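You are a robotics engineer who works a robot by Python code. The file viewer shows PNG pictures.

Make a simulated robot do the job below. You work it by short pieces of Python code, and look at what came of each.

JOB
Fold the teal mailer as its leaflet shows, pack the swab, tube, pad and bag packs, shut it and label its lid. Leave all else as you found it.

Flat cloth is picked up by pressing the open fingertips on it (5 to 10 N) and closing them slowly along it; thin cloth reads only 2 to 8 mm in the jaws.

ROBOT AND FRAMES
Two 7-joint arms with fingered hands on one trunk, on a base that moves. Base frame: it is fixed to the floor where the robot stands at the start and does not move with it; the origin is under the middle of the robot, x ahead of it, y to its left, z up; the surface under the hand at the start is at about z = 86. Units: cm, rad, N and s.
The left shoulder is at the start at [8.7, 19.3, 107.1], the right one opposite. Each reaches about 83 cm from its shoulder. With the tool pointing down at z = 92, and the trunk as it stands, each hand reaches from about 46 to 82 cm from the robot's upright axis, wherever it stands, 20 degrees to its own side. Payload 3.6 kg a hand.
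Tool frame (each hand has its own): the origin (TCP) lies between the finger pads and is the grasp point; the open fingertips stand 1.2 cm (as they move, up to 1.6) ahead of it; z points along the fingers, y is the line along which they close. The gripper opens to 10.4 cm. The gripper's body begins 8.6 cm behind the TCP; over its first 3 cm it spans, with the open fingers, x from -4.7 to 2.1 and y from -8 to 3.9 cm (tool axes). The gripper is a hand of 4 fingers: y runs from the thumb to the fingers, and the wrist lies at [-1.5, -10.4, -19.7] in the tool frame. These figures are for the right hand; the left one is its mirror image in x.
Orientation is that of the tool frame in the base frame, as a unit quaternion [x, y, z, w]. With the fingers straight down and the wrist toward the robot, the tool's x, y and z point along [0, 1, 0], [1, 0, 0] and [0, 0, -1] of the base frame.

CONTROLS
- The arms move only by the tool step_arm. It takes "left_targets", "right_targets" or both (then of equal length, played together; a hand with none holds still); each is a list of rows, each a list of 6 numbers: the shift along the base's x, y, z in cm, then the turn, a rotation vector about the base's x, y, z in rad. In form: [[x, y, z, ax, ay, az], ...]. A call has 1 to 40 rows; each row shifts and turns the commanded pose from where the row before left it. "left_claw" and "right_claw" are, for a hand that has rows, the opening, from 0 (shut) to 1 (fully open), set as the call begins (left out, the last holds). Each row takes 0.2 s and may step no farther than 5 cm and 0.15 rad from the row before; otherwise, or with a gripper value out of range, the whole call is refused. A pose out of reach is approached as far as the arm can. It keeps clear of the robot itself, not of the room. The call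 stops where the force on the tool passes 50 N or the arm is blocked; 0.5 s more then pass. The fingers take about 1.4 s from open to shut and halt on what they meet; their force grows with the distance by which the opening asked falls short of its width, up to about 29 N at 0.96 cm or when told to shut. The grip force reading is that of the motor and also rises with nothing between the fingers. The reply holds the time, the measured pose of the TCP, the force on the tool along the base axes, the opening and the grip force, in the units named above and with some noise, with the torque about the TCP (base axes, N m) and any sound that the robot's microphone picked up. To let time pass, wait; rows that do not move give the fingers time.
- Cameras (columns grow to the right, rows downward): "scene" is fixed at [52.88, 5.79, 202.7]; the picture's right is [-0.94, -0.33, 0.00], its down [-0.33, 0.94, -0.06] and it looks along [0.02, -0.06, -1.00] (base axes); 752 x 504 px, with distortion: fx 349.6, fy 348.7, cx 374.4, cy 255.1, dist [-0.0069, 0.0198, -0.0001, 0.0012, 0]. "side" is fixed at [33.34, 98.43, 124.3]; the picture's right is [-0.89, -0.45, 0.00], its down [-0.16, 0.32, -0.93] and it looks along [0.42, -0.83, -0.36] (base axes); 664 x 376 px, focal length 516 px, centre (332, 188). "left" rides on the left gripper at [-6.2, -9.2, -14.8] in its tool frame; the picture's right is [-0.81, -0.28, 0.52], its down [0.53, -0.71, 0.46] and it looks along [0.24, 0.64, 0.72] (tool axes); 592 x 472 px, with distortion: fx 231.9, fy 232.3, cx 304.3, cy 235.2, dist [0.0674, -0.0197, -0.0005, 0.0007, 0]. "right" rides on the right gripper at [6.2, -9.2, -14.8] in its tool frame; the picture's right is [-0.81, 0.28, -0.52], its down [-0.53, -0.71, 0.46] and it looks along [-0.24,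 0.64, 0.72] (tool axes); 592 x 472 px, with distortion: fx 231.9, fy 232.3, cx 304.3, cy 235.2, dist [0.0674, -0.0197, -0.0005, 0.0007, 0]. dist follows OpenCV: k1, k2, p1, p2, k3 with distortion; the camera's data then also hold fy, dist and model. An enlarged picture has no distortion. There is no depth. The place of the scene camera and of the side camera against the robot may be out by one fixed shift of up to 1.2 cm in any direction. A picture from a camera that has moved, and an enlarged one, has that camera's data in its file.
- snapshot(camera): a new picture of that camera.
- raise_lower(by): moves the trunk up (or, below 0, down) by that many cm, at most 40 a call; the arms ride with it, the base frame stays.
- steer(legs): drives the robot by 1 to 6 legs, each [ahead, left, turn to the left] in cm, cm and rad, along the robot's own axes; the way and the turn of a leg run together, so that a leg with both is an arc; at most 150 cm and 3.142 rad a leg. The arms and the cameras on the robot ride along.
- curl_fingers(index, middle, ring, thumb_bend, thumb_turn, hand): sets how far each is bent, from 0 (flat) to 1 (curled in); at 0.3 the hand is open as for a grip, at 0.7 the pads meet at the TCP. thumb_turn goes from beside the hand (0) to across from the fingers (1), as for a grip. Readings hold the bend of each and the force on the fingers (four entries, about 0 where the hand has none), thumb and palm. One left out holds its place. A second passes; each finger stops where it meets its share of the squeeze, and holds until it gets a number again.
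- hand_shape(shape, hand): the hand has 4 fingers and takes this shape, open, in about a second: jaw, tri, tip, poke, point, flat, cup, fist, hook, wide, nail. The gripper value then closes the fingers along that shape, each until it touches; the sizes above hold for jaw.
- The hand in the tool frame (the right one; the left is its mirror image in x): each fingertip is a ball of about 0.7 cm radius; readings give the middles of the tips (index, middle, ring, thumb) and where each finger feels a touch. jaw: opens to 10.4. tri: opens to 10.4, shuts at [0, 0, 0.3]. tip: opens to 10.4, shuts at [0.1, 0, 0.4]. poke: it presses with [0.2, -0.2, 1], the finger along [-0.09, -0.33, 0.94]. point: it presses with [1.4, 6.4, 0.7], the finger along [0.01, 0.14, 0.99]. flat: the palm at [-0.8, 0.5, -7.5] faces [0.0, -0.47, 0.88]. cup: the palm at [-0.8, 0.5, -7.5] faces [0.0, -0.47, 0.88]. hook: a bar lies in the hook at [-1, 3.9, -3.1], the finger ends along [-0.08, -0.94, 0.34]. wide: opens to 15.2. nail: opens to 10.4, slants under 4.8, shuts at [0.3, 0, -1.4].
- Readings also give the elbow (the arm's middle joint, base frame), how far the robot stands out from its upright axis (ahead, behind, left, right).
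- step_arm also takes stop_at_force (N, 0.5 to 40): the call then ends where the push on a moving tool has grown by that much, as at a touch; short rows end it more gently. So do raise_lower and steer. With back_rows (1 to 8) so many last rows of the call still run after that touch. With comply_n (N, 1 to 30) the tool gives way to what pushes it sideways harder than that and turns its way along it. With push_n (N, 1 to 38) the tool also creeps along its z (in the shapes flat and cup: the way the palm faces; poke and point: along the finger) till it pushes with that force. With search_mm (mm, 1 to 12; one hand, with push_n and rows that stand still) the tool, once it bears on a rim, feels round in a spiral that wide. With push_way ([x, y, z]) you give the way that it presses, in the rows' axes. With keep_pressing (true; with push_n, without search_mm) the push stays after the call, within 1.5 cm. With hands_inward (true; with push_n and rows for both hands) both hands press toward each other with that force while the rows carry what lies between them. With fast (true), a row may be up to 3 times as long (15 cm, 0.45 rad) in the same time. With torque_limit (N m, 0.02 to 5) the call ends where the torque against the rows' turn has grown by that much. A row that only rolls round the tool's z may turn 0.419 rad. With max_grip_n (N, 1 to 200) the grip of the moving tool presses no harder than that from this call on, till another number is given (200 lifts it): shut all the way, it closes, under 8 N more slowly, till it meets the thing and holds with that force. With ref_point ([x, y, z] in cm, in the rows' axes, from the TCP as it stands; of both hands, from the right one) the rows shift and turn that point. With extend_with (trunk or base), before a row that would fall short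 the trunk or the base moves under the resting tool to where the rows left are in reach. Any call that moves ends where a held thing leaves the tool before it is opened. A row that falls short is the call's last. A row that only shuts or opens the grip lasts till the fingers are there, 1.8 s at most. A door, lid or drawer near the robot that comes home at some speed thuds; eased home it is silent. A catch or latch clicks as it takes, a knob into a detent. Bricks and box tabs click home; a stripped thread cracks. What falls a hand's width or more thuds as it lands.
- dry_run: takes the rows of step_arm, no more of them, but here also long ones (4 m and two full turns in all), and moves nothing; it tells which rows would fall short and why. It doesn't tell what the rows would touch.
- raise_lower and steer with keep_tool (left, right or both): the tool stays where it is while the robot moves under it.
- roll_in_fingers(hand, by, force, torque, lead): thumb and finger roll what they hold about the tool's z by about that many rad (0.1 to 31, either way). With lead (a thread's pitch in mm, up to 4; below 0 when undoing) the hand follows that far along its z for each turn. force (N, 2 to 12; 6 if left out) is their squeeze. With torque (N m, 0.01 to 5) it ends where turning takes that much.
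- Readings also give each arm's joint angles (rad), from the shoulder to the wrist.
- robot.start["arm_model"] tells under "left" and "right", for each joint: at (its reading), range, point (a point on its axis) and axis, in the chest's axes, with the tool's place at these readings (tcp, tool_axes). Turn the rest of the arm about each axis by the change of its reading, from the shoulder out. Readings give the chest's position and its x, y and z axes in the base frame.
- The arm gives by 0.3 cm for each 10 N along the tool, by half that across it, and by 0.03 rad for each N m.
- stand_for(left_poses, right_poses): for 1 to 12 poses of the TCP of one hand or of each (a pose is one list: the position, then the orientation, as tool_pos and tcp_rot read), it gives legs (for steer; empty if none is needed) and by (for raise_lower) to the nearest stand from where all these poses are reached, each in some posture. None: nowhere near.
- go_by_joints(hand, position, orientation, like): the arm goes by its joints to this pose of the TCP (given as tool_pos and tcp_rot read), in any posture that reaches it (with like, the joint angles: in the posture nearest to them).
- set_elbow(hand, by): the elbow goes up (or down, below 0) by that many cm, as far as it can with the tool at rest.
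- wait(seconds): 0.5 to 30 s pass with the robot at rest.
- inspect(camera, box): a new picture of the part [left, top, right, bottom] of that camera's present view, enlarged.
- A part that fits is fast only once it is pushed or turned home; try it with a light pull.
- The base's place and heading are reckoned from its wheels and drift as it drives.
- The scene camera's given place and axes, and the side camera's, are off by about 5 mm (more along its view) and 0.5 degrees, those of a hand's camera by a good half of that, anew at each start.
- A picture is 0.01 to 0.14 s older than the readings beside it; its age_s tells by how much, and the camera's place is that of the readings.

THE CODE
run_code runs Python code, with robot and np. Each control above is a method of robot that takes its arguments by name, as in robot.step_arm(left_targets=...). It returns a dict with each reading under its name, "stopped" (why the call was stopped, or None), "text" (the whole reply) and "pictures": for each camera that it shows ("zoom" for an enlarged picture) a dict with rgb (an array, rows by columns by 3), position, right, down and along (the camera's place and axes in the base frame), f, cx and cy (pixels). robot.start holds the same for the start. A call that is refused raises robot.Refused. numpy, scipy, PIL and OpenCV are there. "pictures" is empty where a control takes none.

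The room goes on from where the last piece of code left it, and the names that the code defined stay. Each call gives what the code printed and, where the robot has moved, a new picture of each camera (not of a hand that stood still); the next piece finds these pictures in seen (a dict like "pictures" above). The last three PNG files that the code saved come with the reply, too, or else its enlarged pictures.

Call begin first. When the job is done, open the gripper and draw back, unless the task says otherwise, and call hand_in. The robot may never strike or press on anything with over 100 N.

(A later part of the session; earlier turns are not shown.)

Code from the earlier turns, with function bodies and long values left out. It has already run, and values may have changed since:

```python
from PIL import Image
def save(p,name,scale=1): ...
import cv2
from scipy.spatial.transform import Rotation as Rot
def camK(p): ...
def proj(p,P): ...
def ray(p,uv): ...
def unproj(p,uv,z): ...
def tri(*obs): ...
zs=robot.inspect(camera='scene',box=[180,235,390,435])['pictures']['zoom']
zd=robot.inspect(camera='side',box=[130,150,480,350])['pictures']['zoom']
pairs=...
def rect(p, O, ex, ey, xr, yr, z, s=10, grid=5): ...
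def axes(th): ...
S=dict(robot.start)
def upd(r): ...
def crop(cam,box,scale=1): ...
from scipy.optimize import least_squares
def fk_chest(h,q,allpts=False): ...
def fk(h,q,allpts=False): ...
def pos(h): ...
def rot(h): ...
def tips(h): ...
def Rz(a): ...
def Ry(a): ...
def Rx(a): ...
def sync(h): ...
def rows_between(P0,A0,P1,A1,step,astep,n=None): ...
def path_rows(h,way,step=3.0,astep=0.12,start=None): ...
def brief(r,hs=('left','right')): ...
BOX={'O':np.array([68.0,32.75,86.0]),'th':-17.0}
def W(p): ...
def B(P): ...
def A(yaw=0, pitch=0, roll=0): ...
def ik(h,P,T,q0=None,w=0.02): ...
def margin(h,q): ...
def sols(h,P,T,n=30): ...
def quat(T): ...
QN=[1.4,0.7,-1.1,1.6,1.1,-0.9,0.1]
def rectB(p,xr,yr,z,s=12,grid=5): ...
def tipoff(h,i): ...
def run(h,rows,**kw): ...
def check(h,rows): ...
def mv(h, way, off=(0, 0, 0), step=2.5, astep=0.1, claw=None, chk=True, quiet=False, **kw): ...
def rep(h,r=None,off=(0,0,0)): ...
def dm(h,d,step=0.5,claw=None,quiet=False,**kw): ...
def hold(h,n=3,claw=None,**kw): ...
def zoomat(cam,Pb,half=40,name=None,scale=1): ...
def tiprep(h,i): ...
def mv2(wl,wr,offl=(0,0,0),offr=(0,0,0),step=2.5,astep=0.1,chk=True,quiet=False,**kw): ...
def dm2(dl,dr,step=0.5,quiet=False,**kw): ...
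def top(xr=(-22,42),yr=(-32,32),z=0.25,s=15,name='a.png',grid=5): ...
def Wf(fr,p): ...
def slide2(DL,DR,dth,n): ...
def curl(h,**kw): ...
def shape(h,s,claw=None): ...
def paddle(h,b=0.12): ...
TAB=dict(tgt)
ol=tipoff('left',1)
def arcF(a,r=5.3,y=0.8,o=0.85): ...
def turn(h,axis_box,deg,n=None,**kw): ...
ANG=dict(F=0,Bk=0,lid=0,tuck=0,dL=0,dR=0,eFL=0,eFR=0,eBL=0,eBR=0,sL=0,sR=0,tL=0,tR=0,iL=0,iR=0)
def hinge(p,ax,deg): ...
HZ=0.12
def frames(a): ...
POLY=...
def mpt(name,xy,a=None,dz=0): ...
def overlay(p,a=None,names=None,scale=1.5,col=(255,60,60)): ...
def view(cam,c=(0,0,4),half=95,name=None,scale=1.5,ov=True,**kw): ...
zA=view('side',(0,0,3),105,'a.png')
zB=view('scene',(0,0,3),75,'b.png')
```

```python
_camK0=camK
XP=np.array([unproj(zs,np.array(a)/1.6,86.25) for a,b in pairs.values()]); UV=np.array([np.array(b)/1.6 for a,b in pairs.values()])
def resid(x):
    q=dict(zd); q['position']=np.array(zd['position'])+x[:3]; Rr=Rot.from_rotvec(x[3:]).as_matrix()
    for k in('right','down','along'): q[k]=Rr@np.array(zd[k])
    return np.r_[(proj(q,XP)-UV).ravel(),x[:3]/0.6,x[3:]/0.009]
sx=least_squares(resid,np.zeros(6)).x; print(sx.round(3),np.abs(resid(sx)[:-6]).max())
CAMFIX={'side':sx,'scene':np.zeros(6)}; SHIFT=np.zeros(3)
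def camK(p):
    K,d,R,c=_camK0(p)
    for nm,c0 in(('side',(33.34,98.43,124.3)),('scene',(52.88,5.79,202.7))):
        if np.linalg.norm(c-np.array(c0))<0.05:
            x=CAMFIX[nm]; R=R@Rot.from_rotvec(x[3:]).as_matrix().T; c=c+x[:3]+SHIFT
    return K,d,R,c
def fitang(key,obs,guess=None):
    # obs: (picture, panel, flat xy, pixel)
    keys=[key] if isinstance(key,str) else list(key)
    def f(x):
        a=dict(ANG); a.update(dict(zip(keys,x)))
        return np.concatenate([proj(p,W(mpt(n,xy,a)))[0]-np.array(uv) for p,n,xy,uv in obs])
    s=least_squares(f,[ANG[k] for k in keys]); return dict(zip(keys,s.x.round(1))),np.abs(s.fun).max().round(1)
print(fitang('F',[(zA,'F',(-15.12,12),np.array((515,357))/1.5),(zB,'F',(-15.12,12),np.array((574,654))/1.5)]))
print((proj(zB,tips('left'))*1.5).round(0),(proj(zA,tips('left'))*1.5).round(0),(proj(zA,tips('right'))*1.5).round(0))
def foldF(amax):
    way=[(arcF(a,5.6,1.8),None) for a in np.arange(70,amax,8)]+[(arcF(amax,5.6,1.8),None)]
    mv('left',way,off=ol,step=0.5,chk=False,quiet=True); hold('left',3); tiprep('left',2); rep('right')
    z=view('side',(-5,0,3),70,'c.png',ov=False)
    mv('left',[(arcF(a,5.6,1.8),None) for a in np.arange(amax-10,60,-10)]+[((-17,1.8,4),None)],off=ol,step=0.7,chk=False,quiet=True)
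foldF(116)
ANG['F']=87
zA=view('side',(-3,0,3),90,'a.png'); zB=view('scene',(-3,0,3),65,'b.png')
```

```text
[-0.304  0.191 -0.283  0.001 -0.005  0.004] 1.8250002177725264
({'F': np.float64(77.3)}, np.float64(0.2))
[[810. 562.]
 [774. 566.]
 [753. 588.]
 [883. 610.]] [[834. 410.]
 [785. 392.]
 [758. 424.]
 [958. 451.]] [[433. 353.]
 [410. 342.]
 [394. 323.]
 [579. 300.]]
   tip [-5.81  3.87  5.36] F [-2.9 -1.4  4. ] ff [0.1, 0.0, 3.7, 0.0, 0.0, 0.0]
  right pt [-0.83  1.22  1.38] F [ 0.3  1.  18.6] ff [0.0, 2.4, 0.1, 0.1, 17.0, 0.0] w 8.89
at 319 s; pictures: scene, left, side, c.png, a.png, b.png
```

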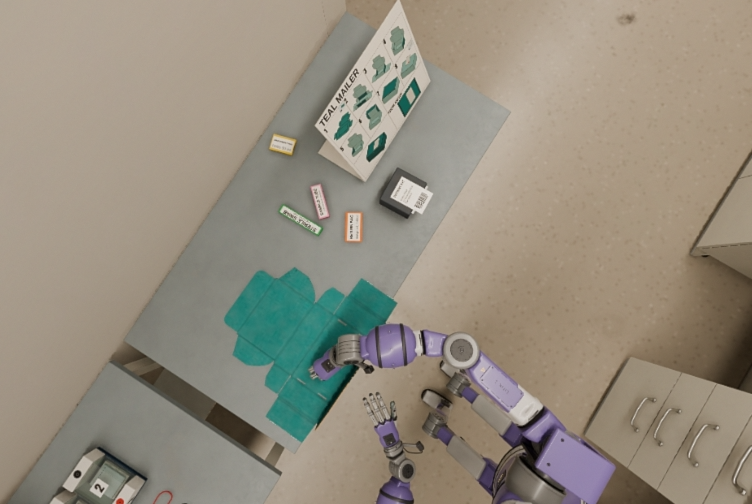

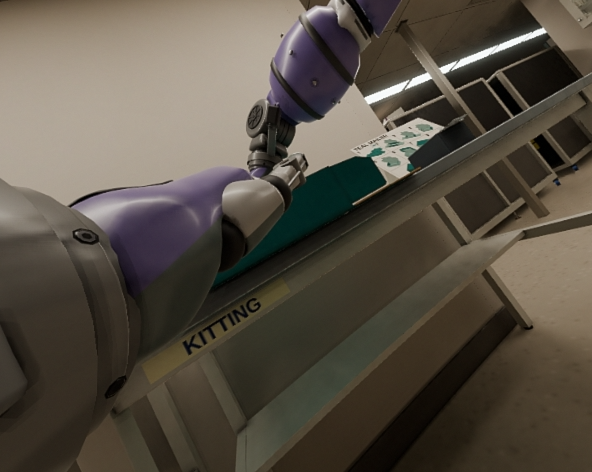

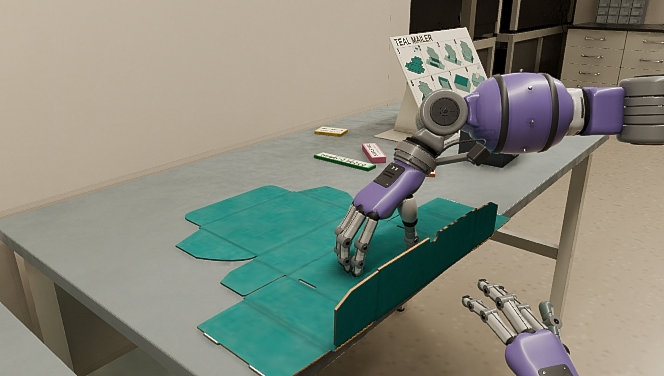

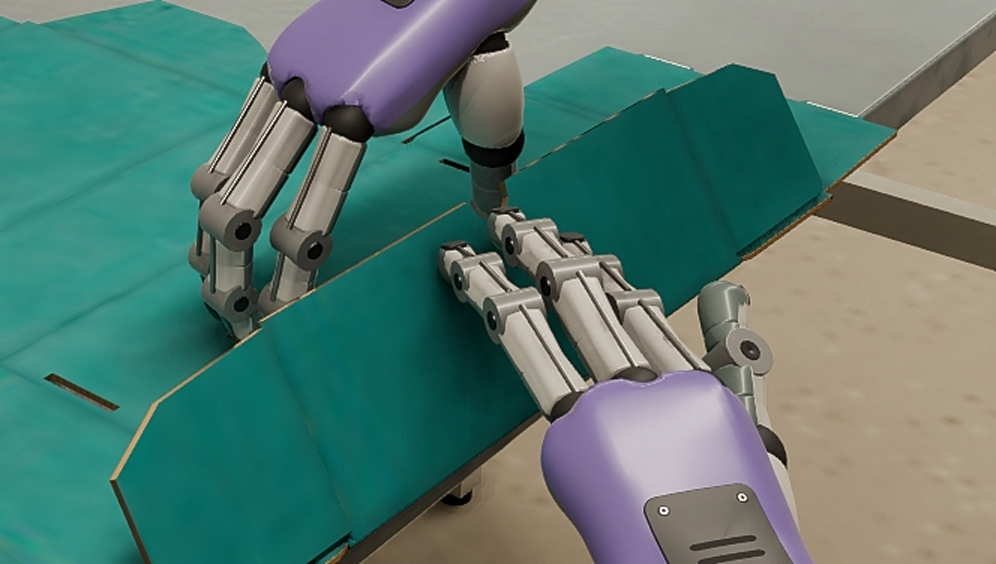

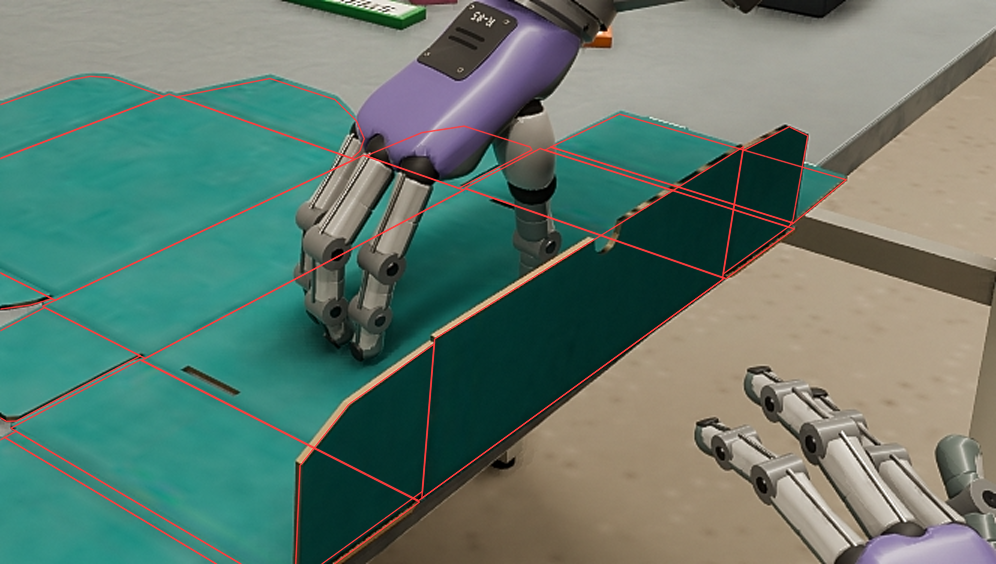

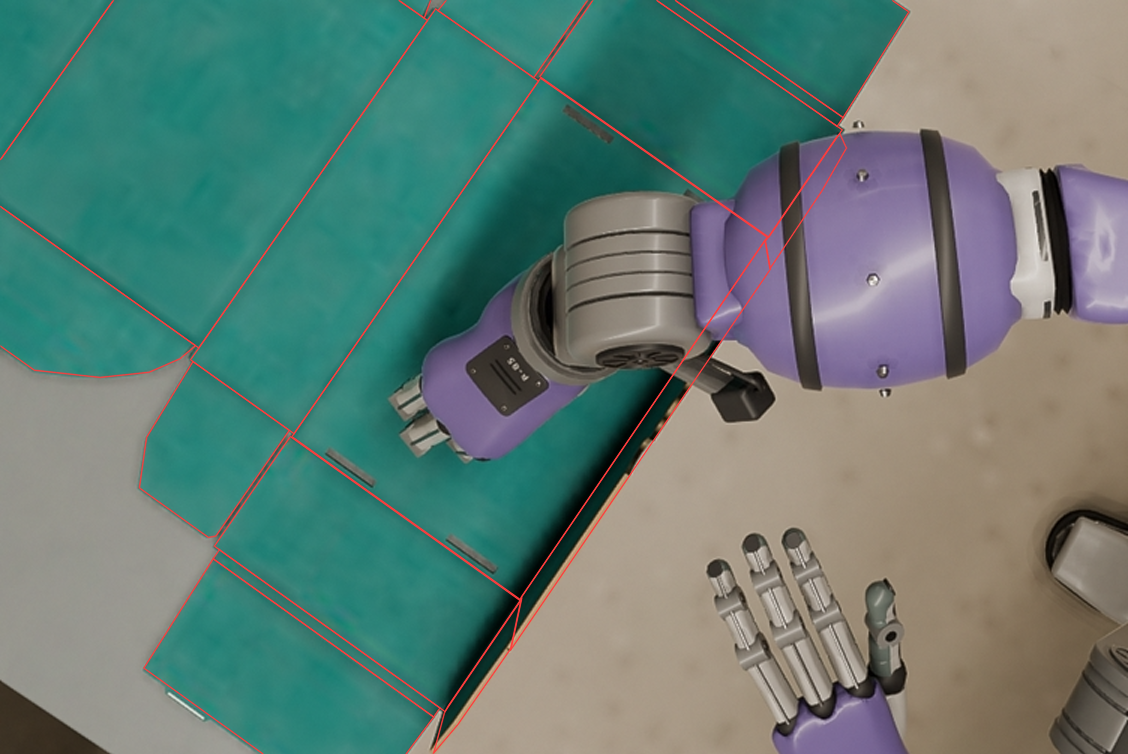

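```python
ANG['F']=88
dm('right',(0,0,12),step=1.0,quiet=True)
mv('left',[((-17,10,12),A(-35,45)),((-4,24,16),A(-25,15))],off=ol)
mv('right',[((0,-22,15),A(25,15))])
print(S['left_joint angles'],S['right_joint angles'])
r=upd(robot.steer(legs=[[12,0,0]])); print(r['stopped'],r['robot x, y, heading'])
shape('left','poke'); shape('right','poke')
print(B(pos('left')),B(pos('right')))
q,e=ik('left',W((9.6,23.5,6)),A(-10,15),QN); print(q.round(2),e)
```

```text
left pt [-4.38 23.84 15.98] F [-0.6 -1.1  0.3] ff [0.1, 0.1, 0.0, 0.0, 0.0, 0.0] w 3.99 
  right pt [ -0.27 -22.41  15.17] F [ 0.7 -0.6  0.3] ff [0.0, 0.1, 0.1, 0.1, 0.1, 0.0] w 8.97 
[1.784, 1.407, -1.213, 2.065, 1.353, -0.749, 0.255] [2.0, 1.052, -1.36, 1.7, 1.281, -0.834, 0.332]
None [6.06, 48.34, -0.229]
[-0.77447563 26.96229417 13.01      ] [ 11.82738252 -21.97565605  15.08      ]
[ 1.41  0.93 -0.86  1.79  0.77 -0.97  0.56] 3.1765242781562945e-05
at 334 s; pictures: scene, right, left, side
```

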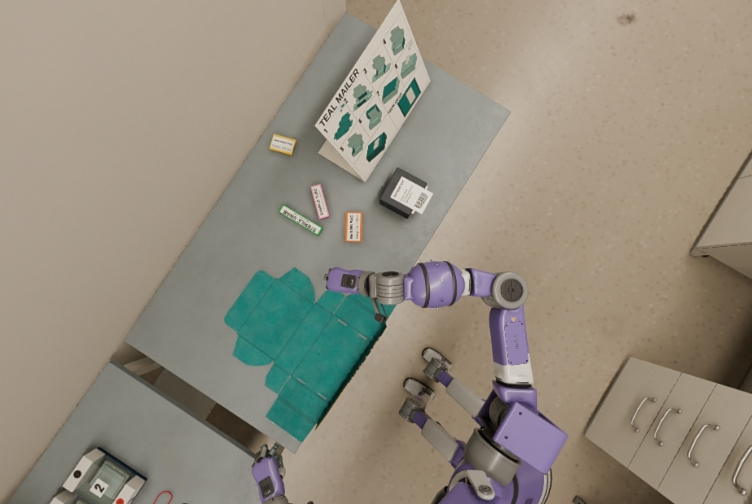

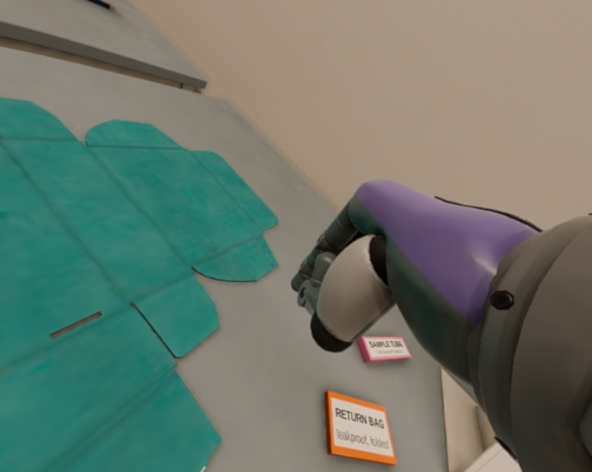

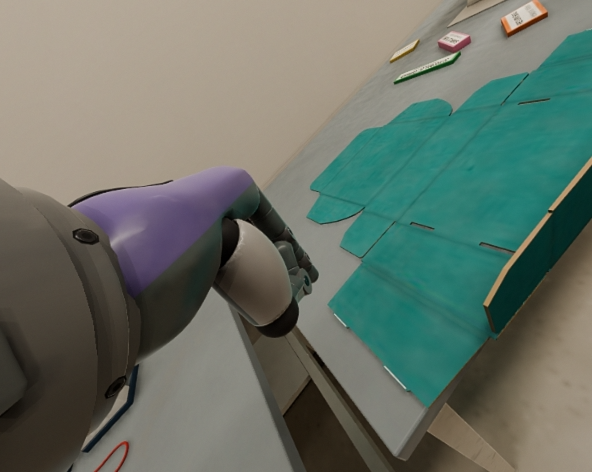

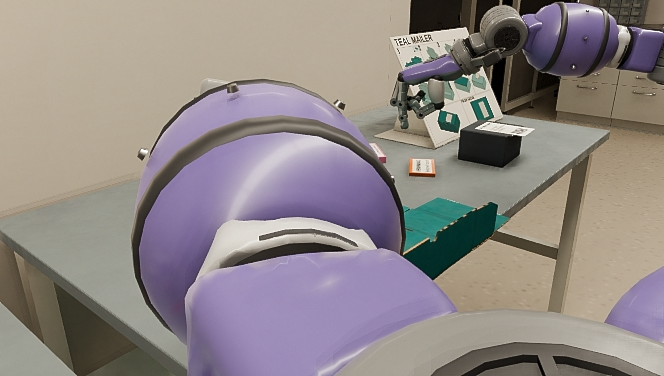

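```python
def drag(tgt,yy=23.5,xe=7.45):
    ol=tipoff('left',0); orr=tipoff('right',0)
    mv2([((xe+2,yy,6),A(-10,15)),((xe+2,yy,1.5),None)],[((xe+2,-yy,6),A(10,15)),((xe+2,-yy,1.5),None)],ol,orr,quiet=True)
    for h in('left','right'):
        dm(h,(0,0,-1.4),step=0.15,stop_at_force=2.5,quiet=True); tiprep(h,0)
    dm2((0,0,-0.15),(0,0,-0.15),quiet=True)
    DL=B(Wf(tgt,(xe+0.3,yy,0)))-B(tips('left')[0]); DR=B(Wf(tgt,(xe+0.3,-yy,0)))-B(tips('right')[0]); DL[2]=0; DR[2]=0; print(DL,DR)
    slide2(DL,DR,0,int(max(np.linalg.norm(DL),np.linalg.norm(DR))/0.35)+1)
    dm2((0.6,0,0),(0.6,0,0),quiet=True); dm2((0,0,8),(0,0,8),step=1.5,quiet=True)
    BOX.update(tgt)
drag({'O':Wf(TAB,(-1.9,0.3,0)),'th':TAB['th']})
zB=view('scene',(8,0,0),105,'b.png')
```

```text
tip [ 9.54 23.34  0.76] F [-0.5 -0.1  0.7] ff [1.2, 0.0, 0.0, 0.0, 0.0, 0.0]
   tip [  9.56 -23.44   0.7 ] F [0.5 0.1 0.3] ff [0.2, 0.0, 0.0, 0.0, 0.1, 0.1]
[-4.64661214  0.30033805  0.        ] [-2.87834859  0.11740975  0.        ]
  left pt [ 4.72 23.78  0.95] F [ 0.7 -0.3  2.8] ff [2.7, 0.0, 0.0, 0.0, 0.1, 0.0] w 0.0 
  right pt [  6.29 -23.75   0.95] F [ 0.9 -0.6  2.3] ff [2.4, 0.1, 0.0, 0.1, 0.0, 0.0] w 0.01
at 346 s; pictures: scene, right, left, side, b.png
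```

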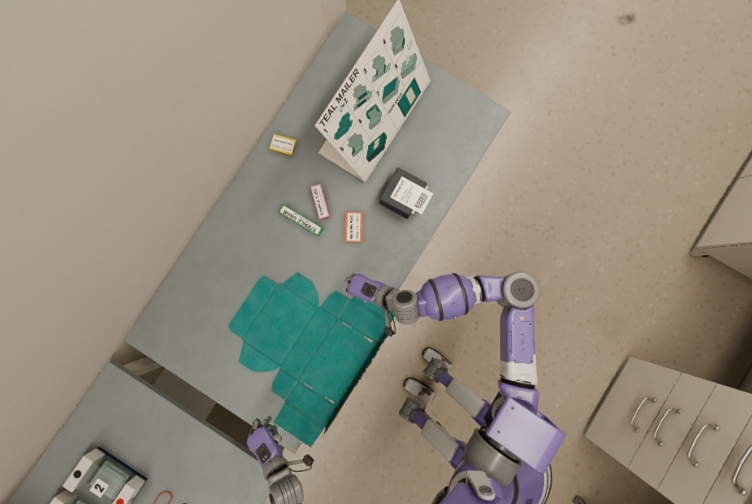

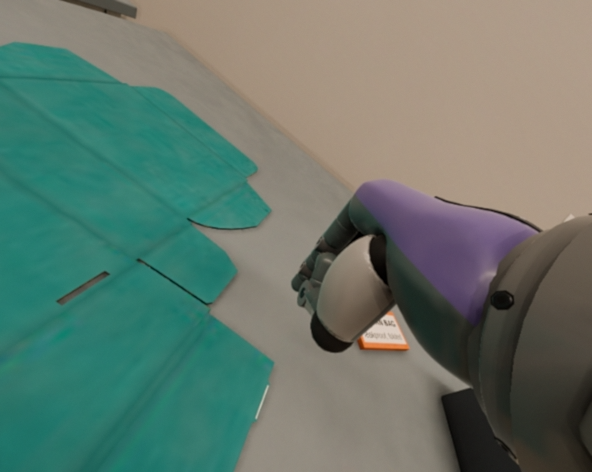

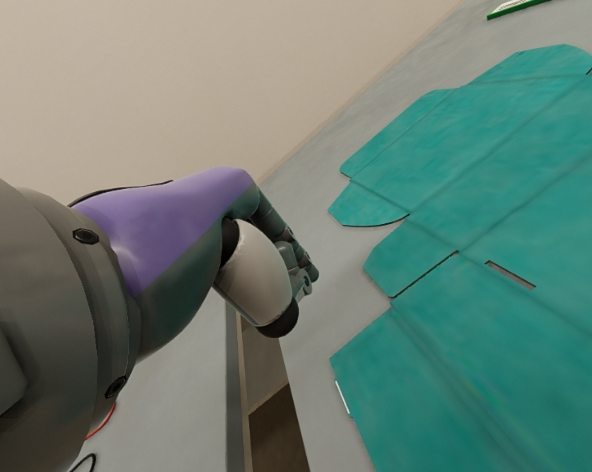

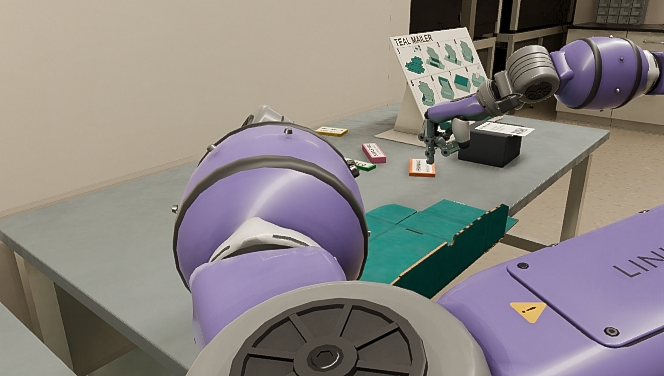

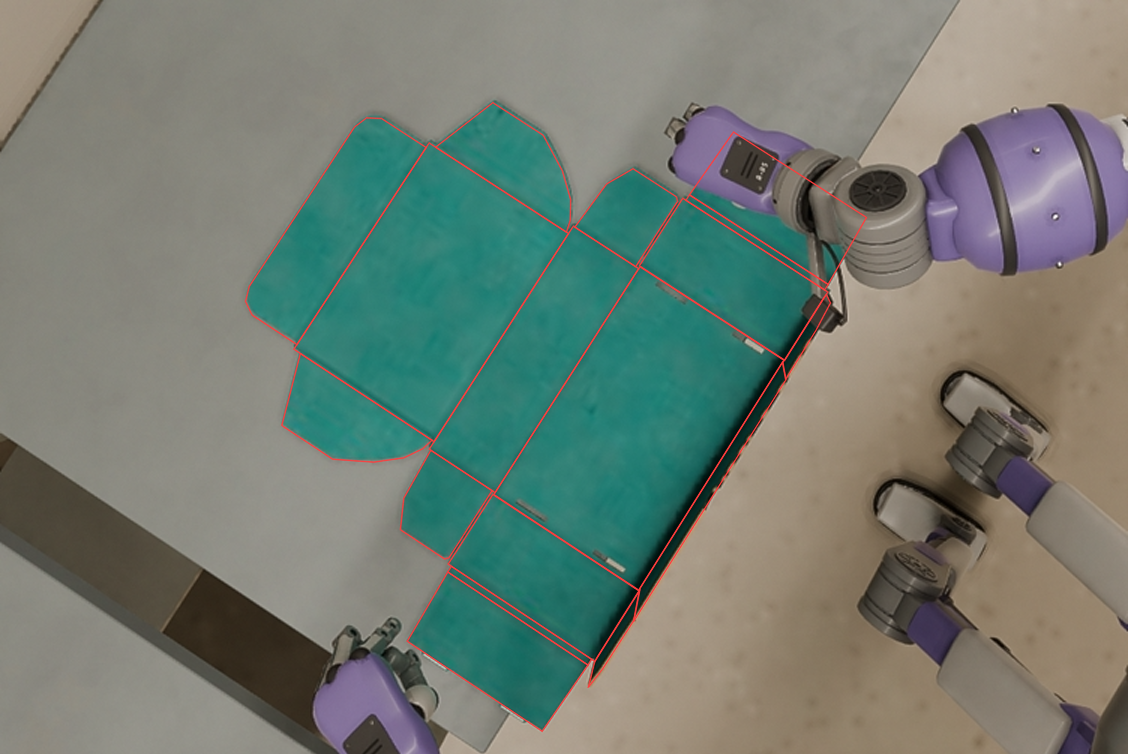

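```python
dm2((0,0,8),(0,0,8),step=2,quiet=True)
mv2([((0,26,17),A(-30,10))],[((-2,-24,15),A(15,5))])
r=upd(robot.steer(legs=[[11,6,0]])); print(r['stopped'],r['robot x, y, heading'],r['stands out'])
print('robot in box frame',B([*r['robot x, y, heading'][:2],86]))
shape('left','jaw'); curl('left',index=0.02,middle=0.0,ring=0.02,thumb_bend=0.3,thumb_turn=0.0); print(S['left_fingertips'])
ol=tipoff('left',1); orr=tipoff('right',0)
def arcB(a,r,o,y):
    t=np.radians(a); return (7.87+r*np.cos(t)+o*np.sin(t),y,0.12+r*np.sin(t)-o*np.cos(t))
def test(h,way,off=(0,0,0)):
    T=rot(h); w=[]
    for p,a in way:
        T=T if a is None else a; w.append((W(p)-T@np.array(off,float),T))
    print(h,check(h,path_rows(h,w,4,0.2)))
for yw in(-70,-80):
    test('left',[((22,21.5,8),A(yw,12)),((22,21.5,1),None),((23.5,14.5,1),None)]+[(arcB(a,15,1+2*np.sin(np.radians(a)),13.5),A(yw,30)) for a in(30,60,90,117)],ol)
test('right',[((-6.6,-23.5,6),A(20,10)),((-6.6,-23.5,0),None),((-6.6,-23.5,12),None),((4,3,12),A(30,5)),((4,3,1),None)],orr)
```

```text
left pt [ 0.08 25.96 16.89] F [-0.1  0.4  0.3] ff [0.0, 0.0, 0.1, 0.1, 0.1, 0.1] w 0.0 
  right pt [ -1.88 -24.05  14.89] F [-0.1 -0.3  0.1] ff [0.0, 0.0, 0.0, 0.0, 0.0, 0.0] w 0.01 
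None [18.07, 51.29, -0.228] [54.6, 26.6, 56.4, 56.0]
robot in box frame [-39.36094736   6.41738106   0.        ]
[[-1.17, 9.47, -2.22], [1.06, 10.54, -1.95], [3.16, 9.57, -2.21], [-10.81, -2.76, -8.04]]
left every row is in reach
left every row is in reach
right right hand would fall short: row 4, 5 (row 4: joint 4 at its end (1 is at the shoulder); short by 4.0 cm and 0.017 rad; another posture of the arm reaches the last pose; with extend_with the robot looks for a place from which the rows are in reach)
at 357 s; pictures: scene, right, left, side
```

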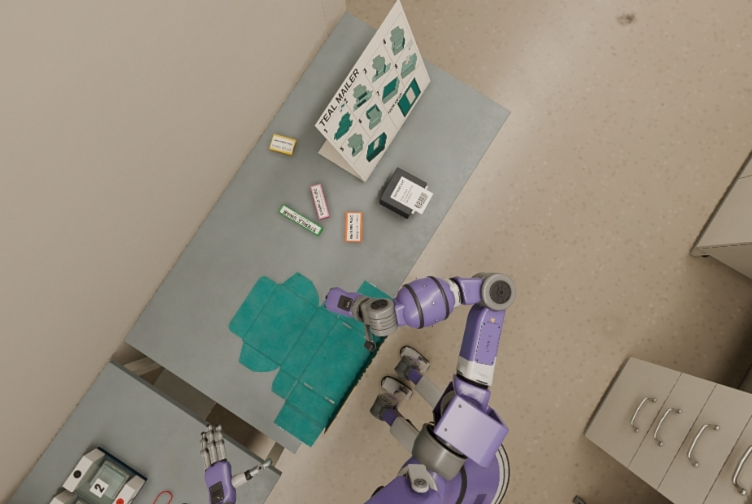

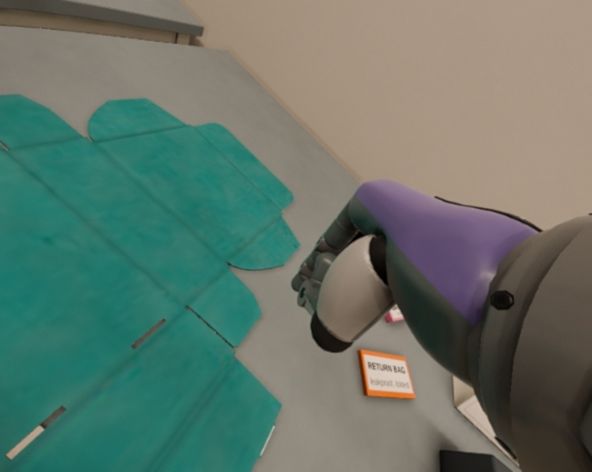

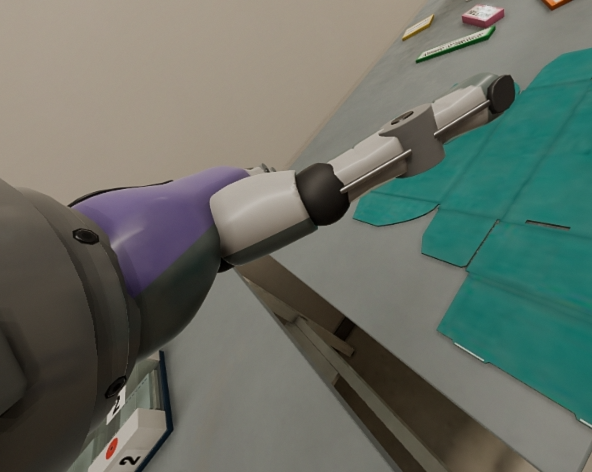

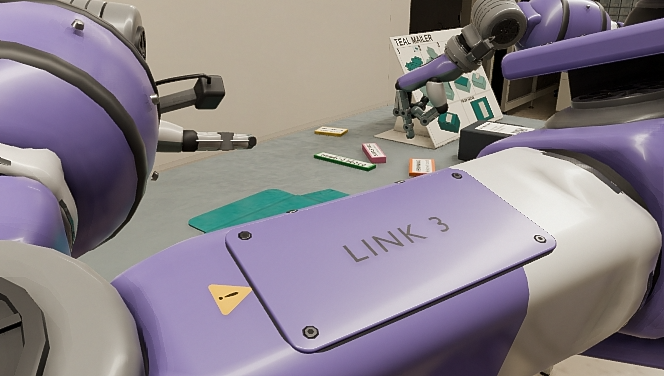

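```python
print(B(tips('left')).round(1))
mv2([((22.5,21,7),A(-80,12)),((22.5,21,1.3),None)],[((-6.6,-23.5,7),A(60,12)),((-6.6,-23.5,1.6),None)],ol,orr)
print(B(tips('left')).round(1),S['left_elbow'])
for i in range(4):
    dm('right',(0,0,-0.3),step=0.15,quiet=True); hold('right',2); tiprep('right',0)
```

```text
[[18.4 26.5 20.7]
 [20.4 27.9 20.6]
 [20.6 30.2 20.7]
 [ 2.2 24.7 24.2]]
  left pt [22.39 20.97  1.49] F [-0.1 -0.2  0. ] ff [0.1, 0.0, 0.0, 0.1, 0.0, 0.1] w 15.16 
  right pt [ -6.6  -23.4    1.72] F [-0.9 -0.  -0.5] ff [0.1, 0.0, 0.0, 0.0, 0.0, 0.1] w 0.01 
[[20.  21.7  1.5]
 [22.4 21.   1.5]
 [24.3 22.3  1.5]
 [ 8.2 33.   4.7]] [55.53, 83.42, 103.57]
   tip [ -6.69 -23.38   1.29] F [ 0.2  0.8 -0.1] ff [0.0, 0.1, 0.0, 0.0, 0.0, 0.0]
   tip [ -6.58 -23.55   1.12] F [ 0.2 -0.3  0.3] ff [0.0, 0.0, 0.0, 0.0, 0.0, 0.0]
   tip [ -6.71 -23.57   0.98] F [0.3 0.5 2.8] ff [1.9, 0.0, 0.1, 0.1, 0.0, 0.0]
   tip [ -6.89 -23.56   0.76] F [-1.1  0.3  5. ] ff [5.1, 0.0, 0.1, 0.0, 0.0, 0.1]
at 365 s; pictures: scene, right, left, side
```

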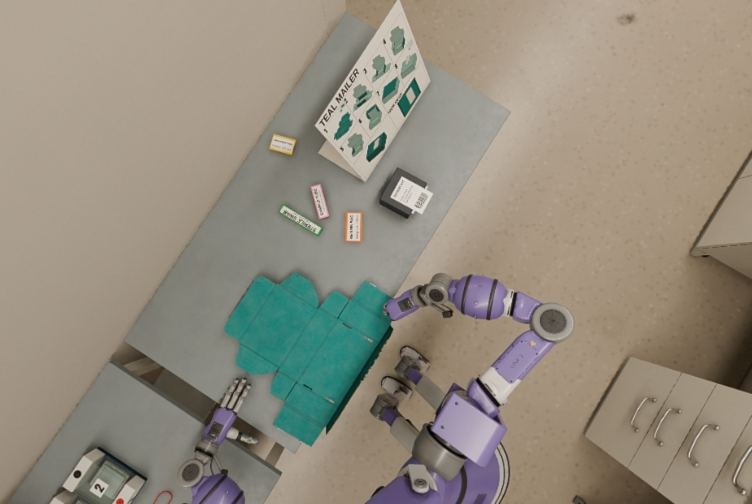

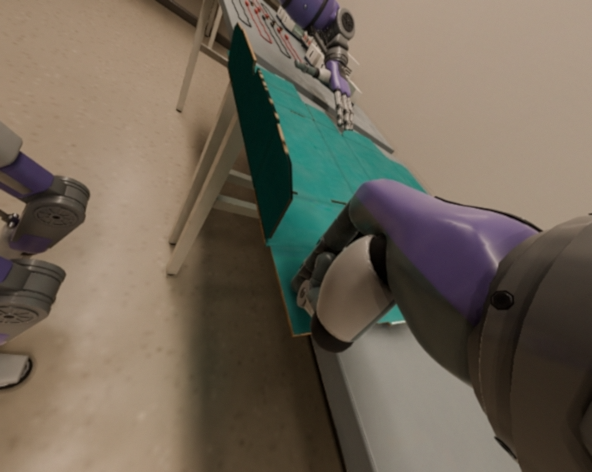

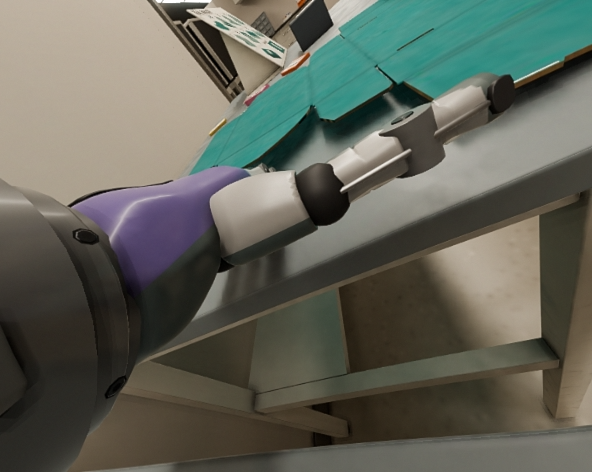

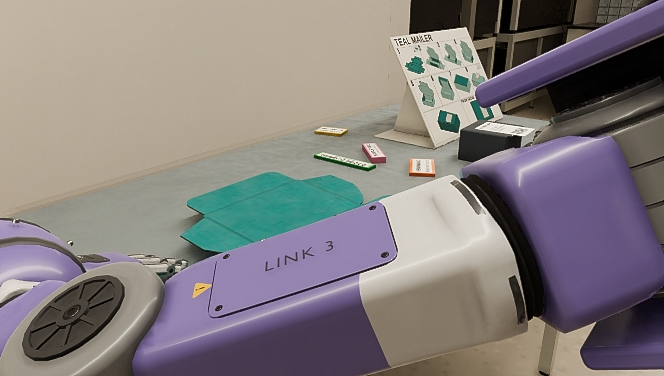

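```python
dm('right',(0,0,-0.2),step=0.1,quiet=True); hold('right',2); tiprep('right',0)
zA=view('side',(22,8,3),55,'a.png',ov=False); zB=view('scene',(20,10,3),60,'b.png',ov=False); zC=view('right',(20,15,3),50,'c.png',ov=False)
```

```text
tip [ -6.79 -23.46   0.59] F [-0.6 -0.6  5.8] ff [6.2, 0.1, 0.0, 0.0, 0.1, 0.0]
at 366 s; pictures: scene, side, a.png, b.png, c.png
```

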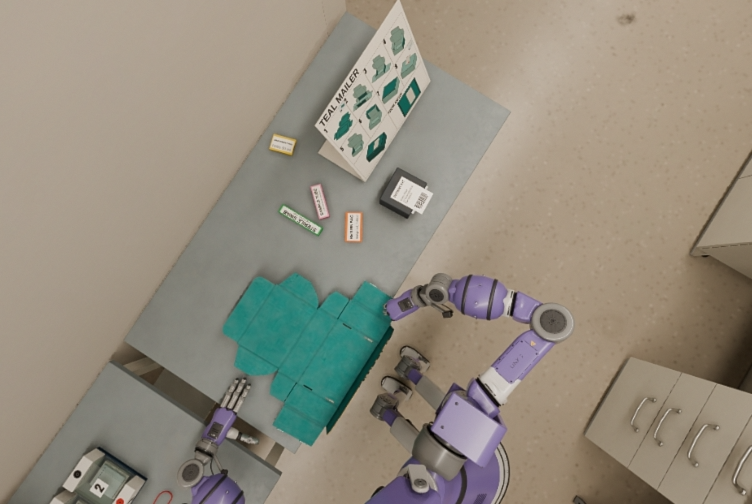

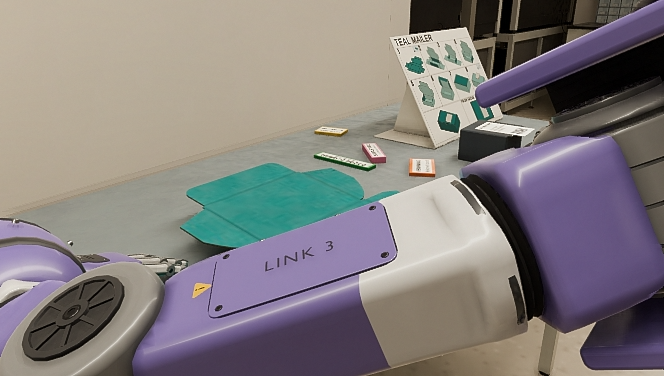

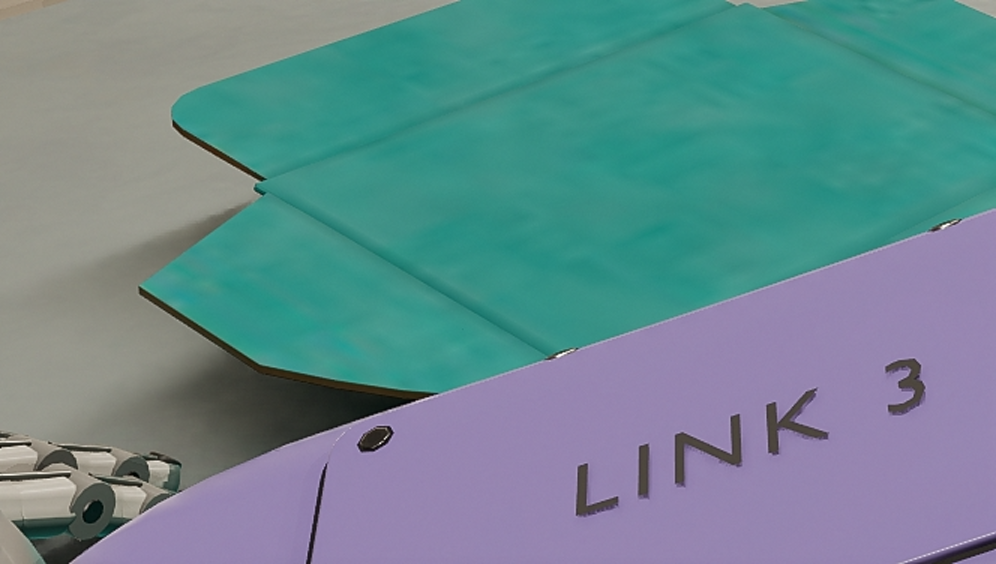

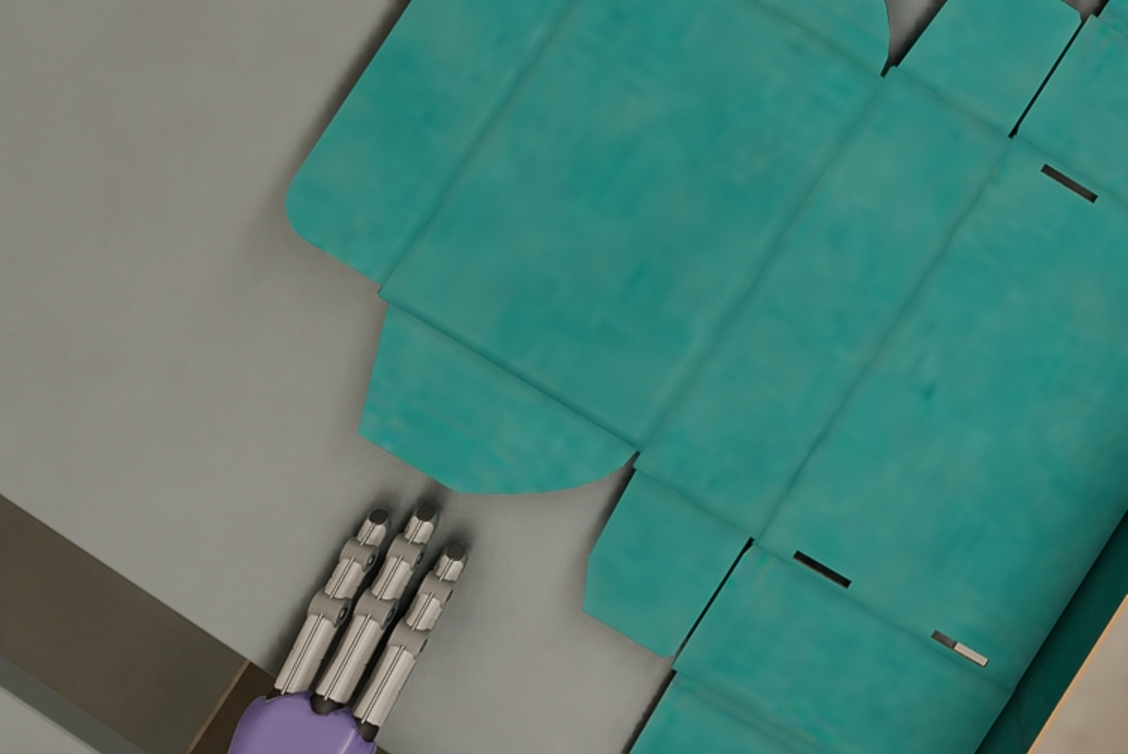

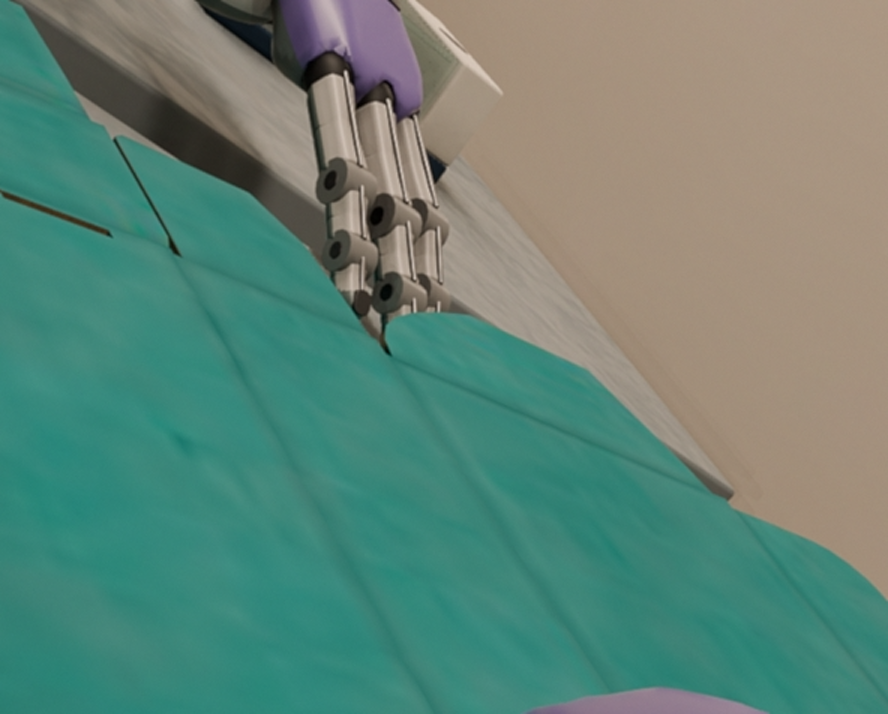

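```python
def triB(*obs,scale=1.5):
    X,e=tri(*[(p,(np.array(uv)+0.5)/scale-0.5) for p,uv in obs]); return B(X).round(2),e
print(triB((zA,(140,288)),(zB,(359,433))), triB((zA,(262,366)),(zB,(455,491))))
print((proj(zB,tips('left'))*1.5).round(0))
dm('right',(0,0,-0.2),step=0.1,quiet=True); hold('right',2); tiprep('right',0)
mv('left',[((23,19.5,1.1),None),((23.5,14.3,1.1),None)],off=ol,step=0.6,stop_at_force=3)
zA=view('side',(22,8,3),55,'a.png',ov=False); zC=view('right',(20,15,3),50,'c.png',ov=False)
```

```text
(array([27.18, 17.25,  4.77]), [0.04, 0.04]) (array([21.58, 17.26,  4.08]), [0.11, 0.11])
[[452. 567.]
 [421. 530.]
 [376. 532.]
 [500. 915.]]
   tip [ -6.8  -23.49   0.39] F [-0.5 -0.4  6.2] ff [6.1, 0.0, 0.1, 0.0, 0.1, 0.1]
  left pt [23.46 14.36  1.  ] F [0.4 0.3 0.6] ff [0.0, 0.0, 0.0, 0.0, 0.0, 0.1] w 15.16
at 371 s; pictures: scene, right, left, side, a.png, c.png
```

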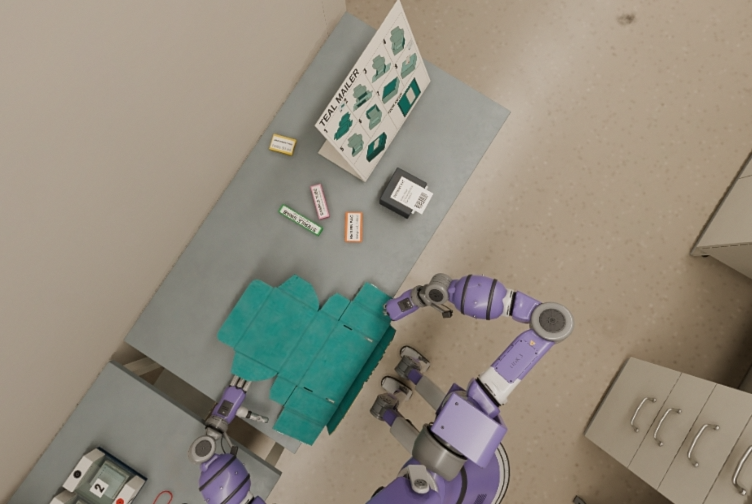

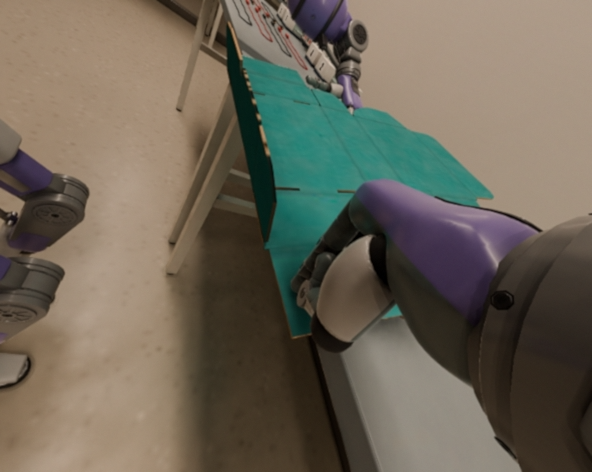

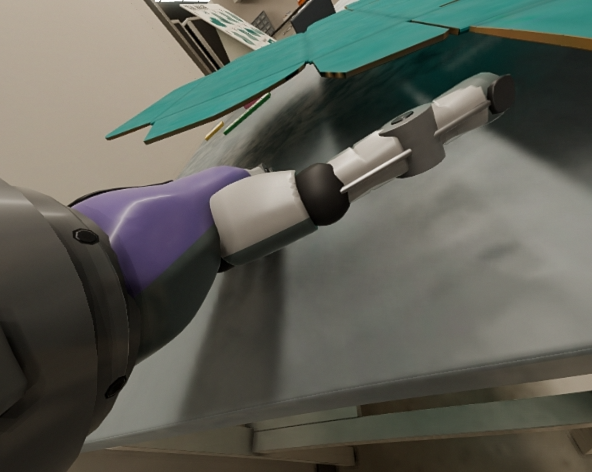

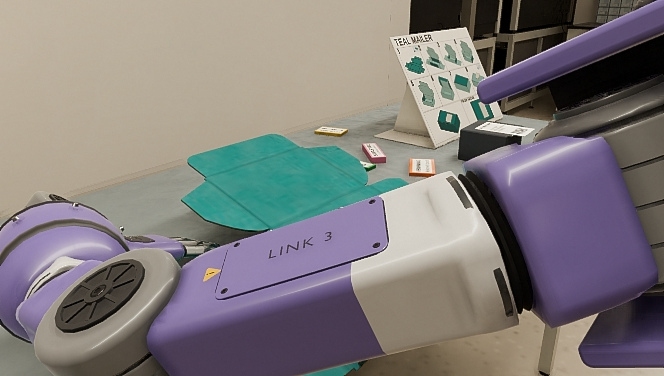

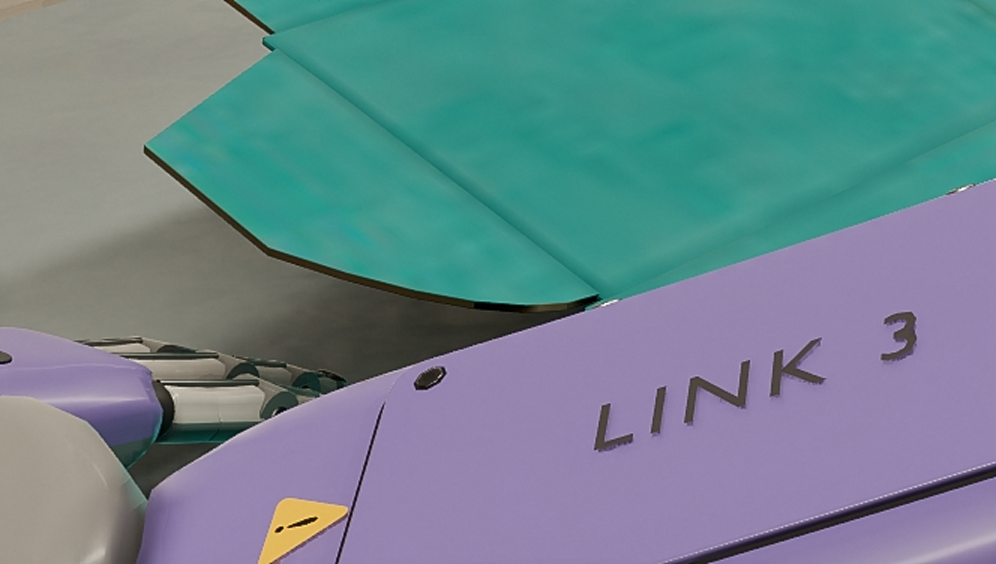

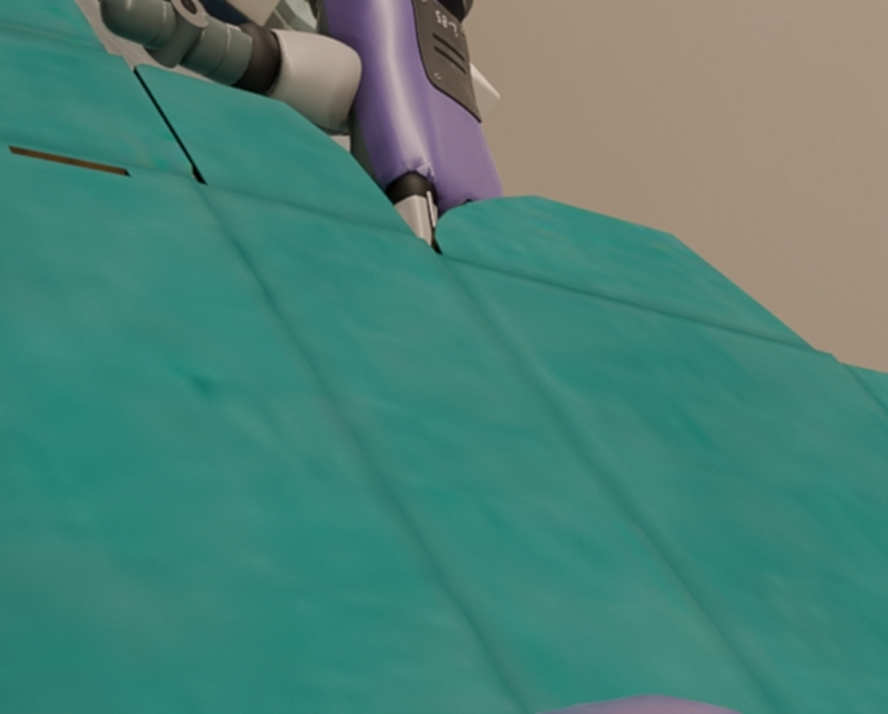

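```python
mv('left',[((23.5,12.5,3.6),A(-80,20))],off=ol,step=0.6,stop_at_force=3)
dm('right',(0,0,1.2),step=0.15); dm('right',(0,0,9),step=1.5,quiet=True); rep('left')
mv('right',[((-2,-18,14),A(55,12)),((4.5,2,14),A(45,12)),((4.5,2,5),None)],off=orr)
zB=view('scene',(10,5,3),90,'b.png')
```

```text
left pt [23.69 12.33  3.44] F [-0.2  0.3 -0.6] ff [0.1, 0.0, 0.1, 0.1, 0.0, 0.0] w 15.16 
  right pt [ -6.73 -23.8    1.49] F [-1.  -0.4 -0.7] ff [0.1, 0.0, 0.0, 0.1, 0.0, 0.1] w 0.01 
  left pt [21.06 21.21 -2.03] F [ 0.2 -0.3  1. ] ff [0.1, 0.4, 0.1, 0.0, 0.1, 0.0] w 15.22 
  right pt [4.63 2.14 4.94] F [ 0.   0.3 -0.1] ff [0.1, 0.1, 0.0, 0.0, 0.0, 0.0] w 0.01
at 380 s; pictures: scene, right, left, side, b.png
```

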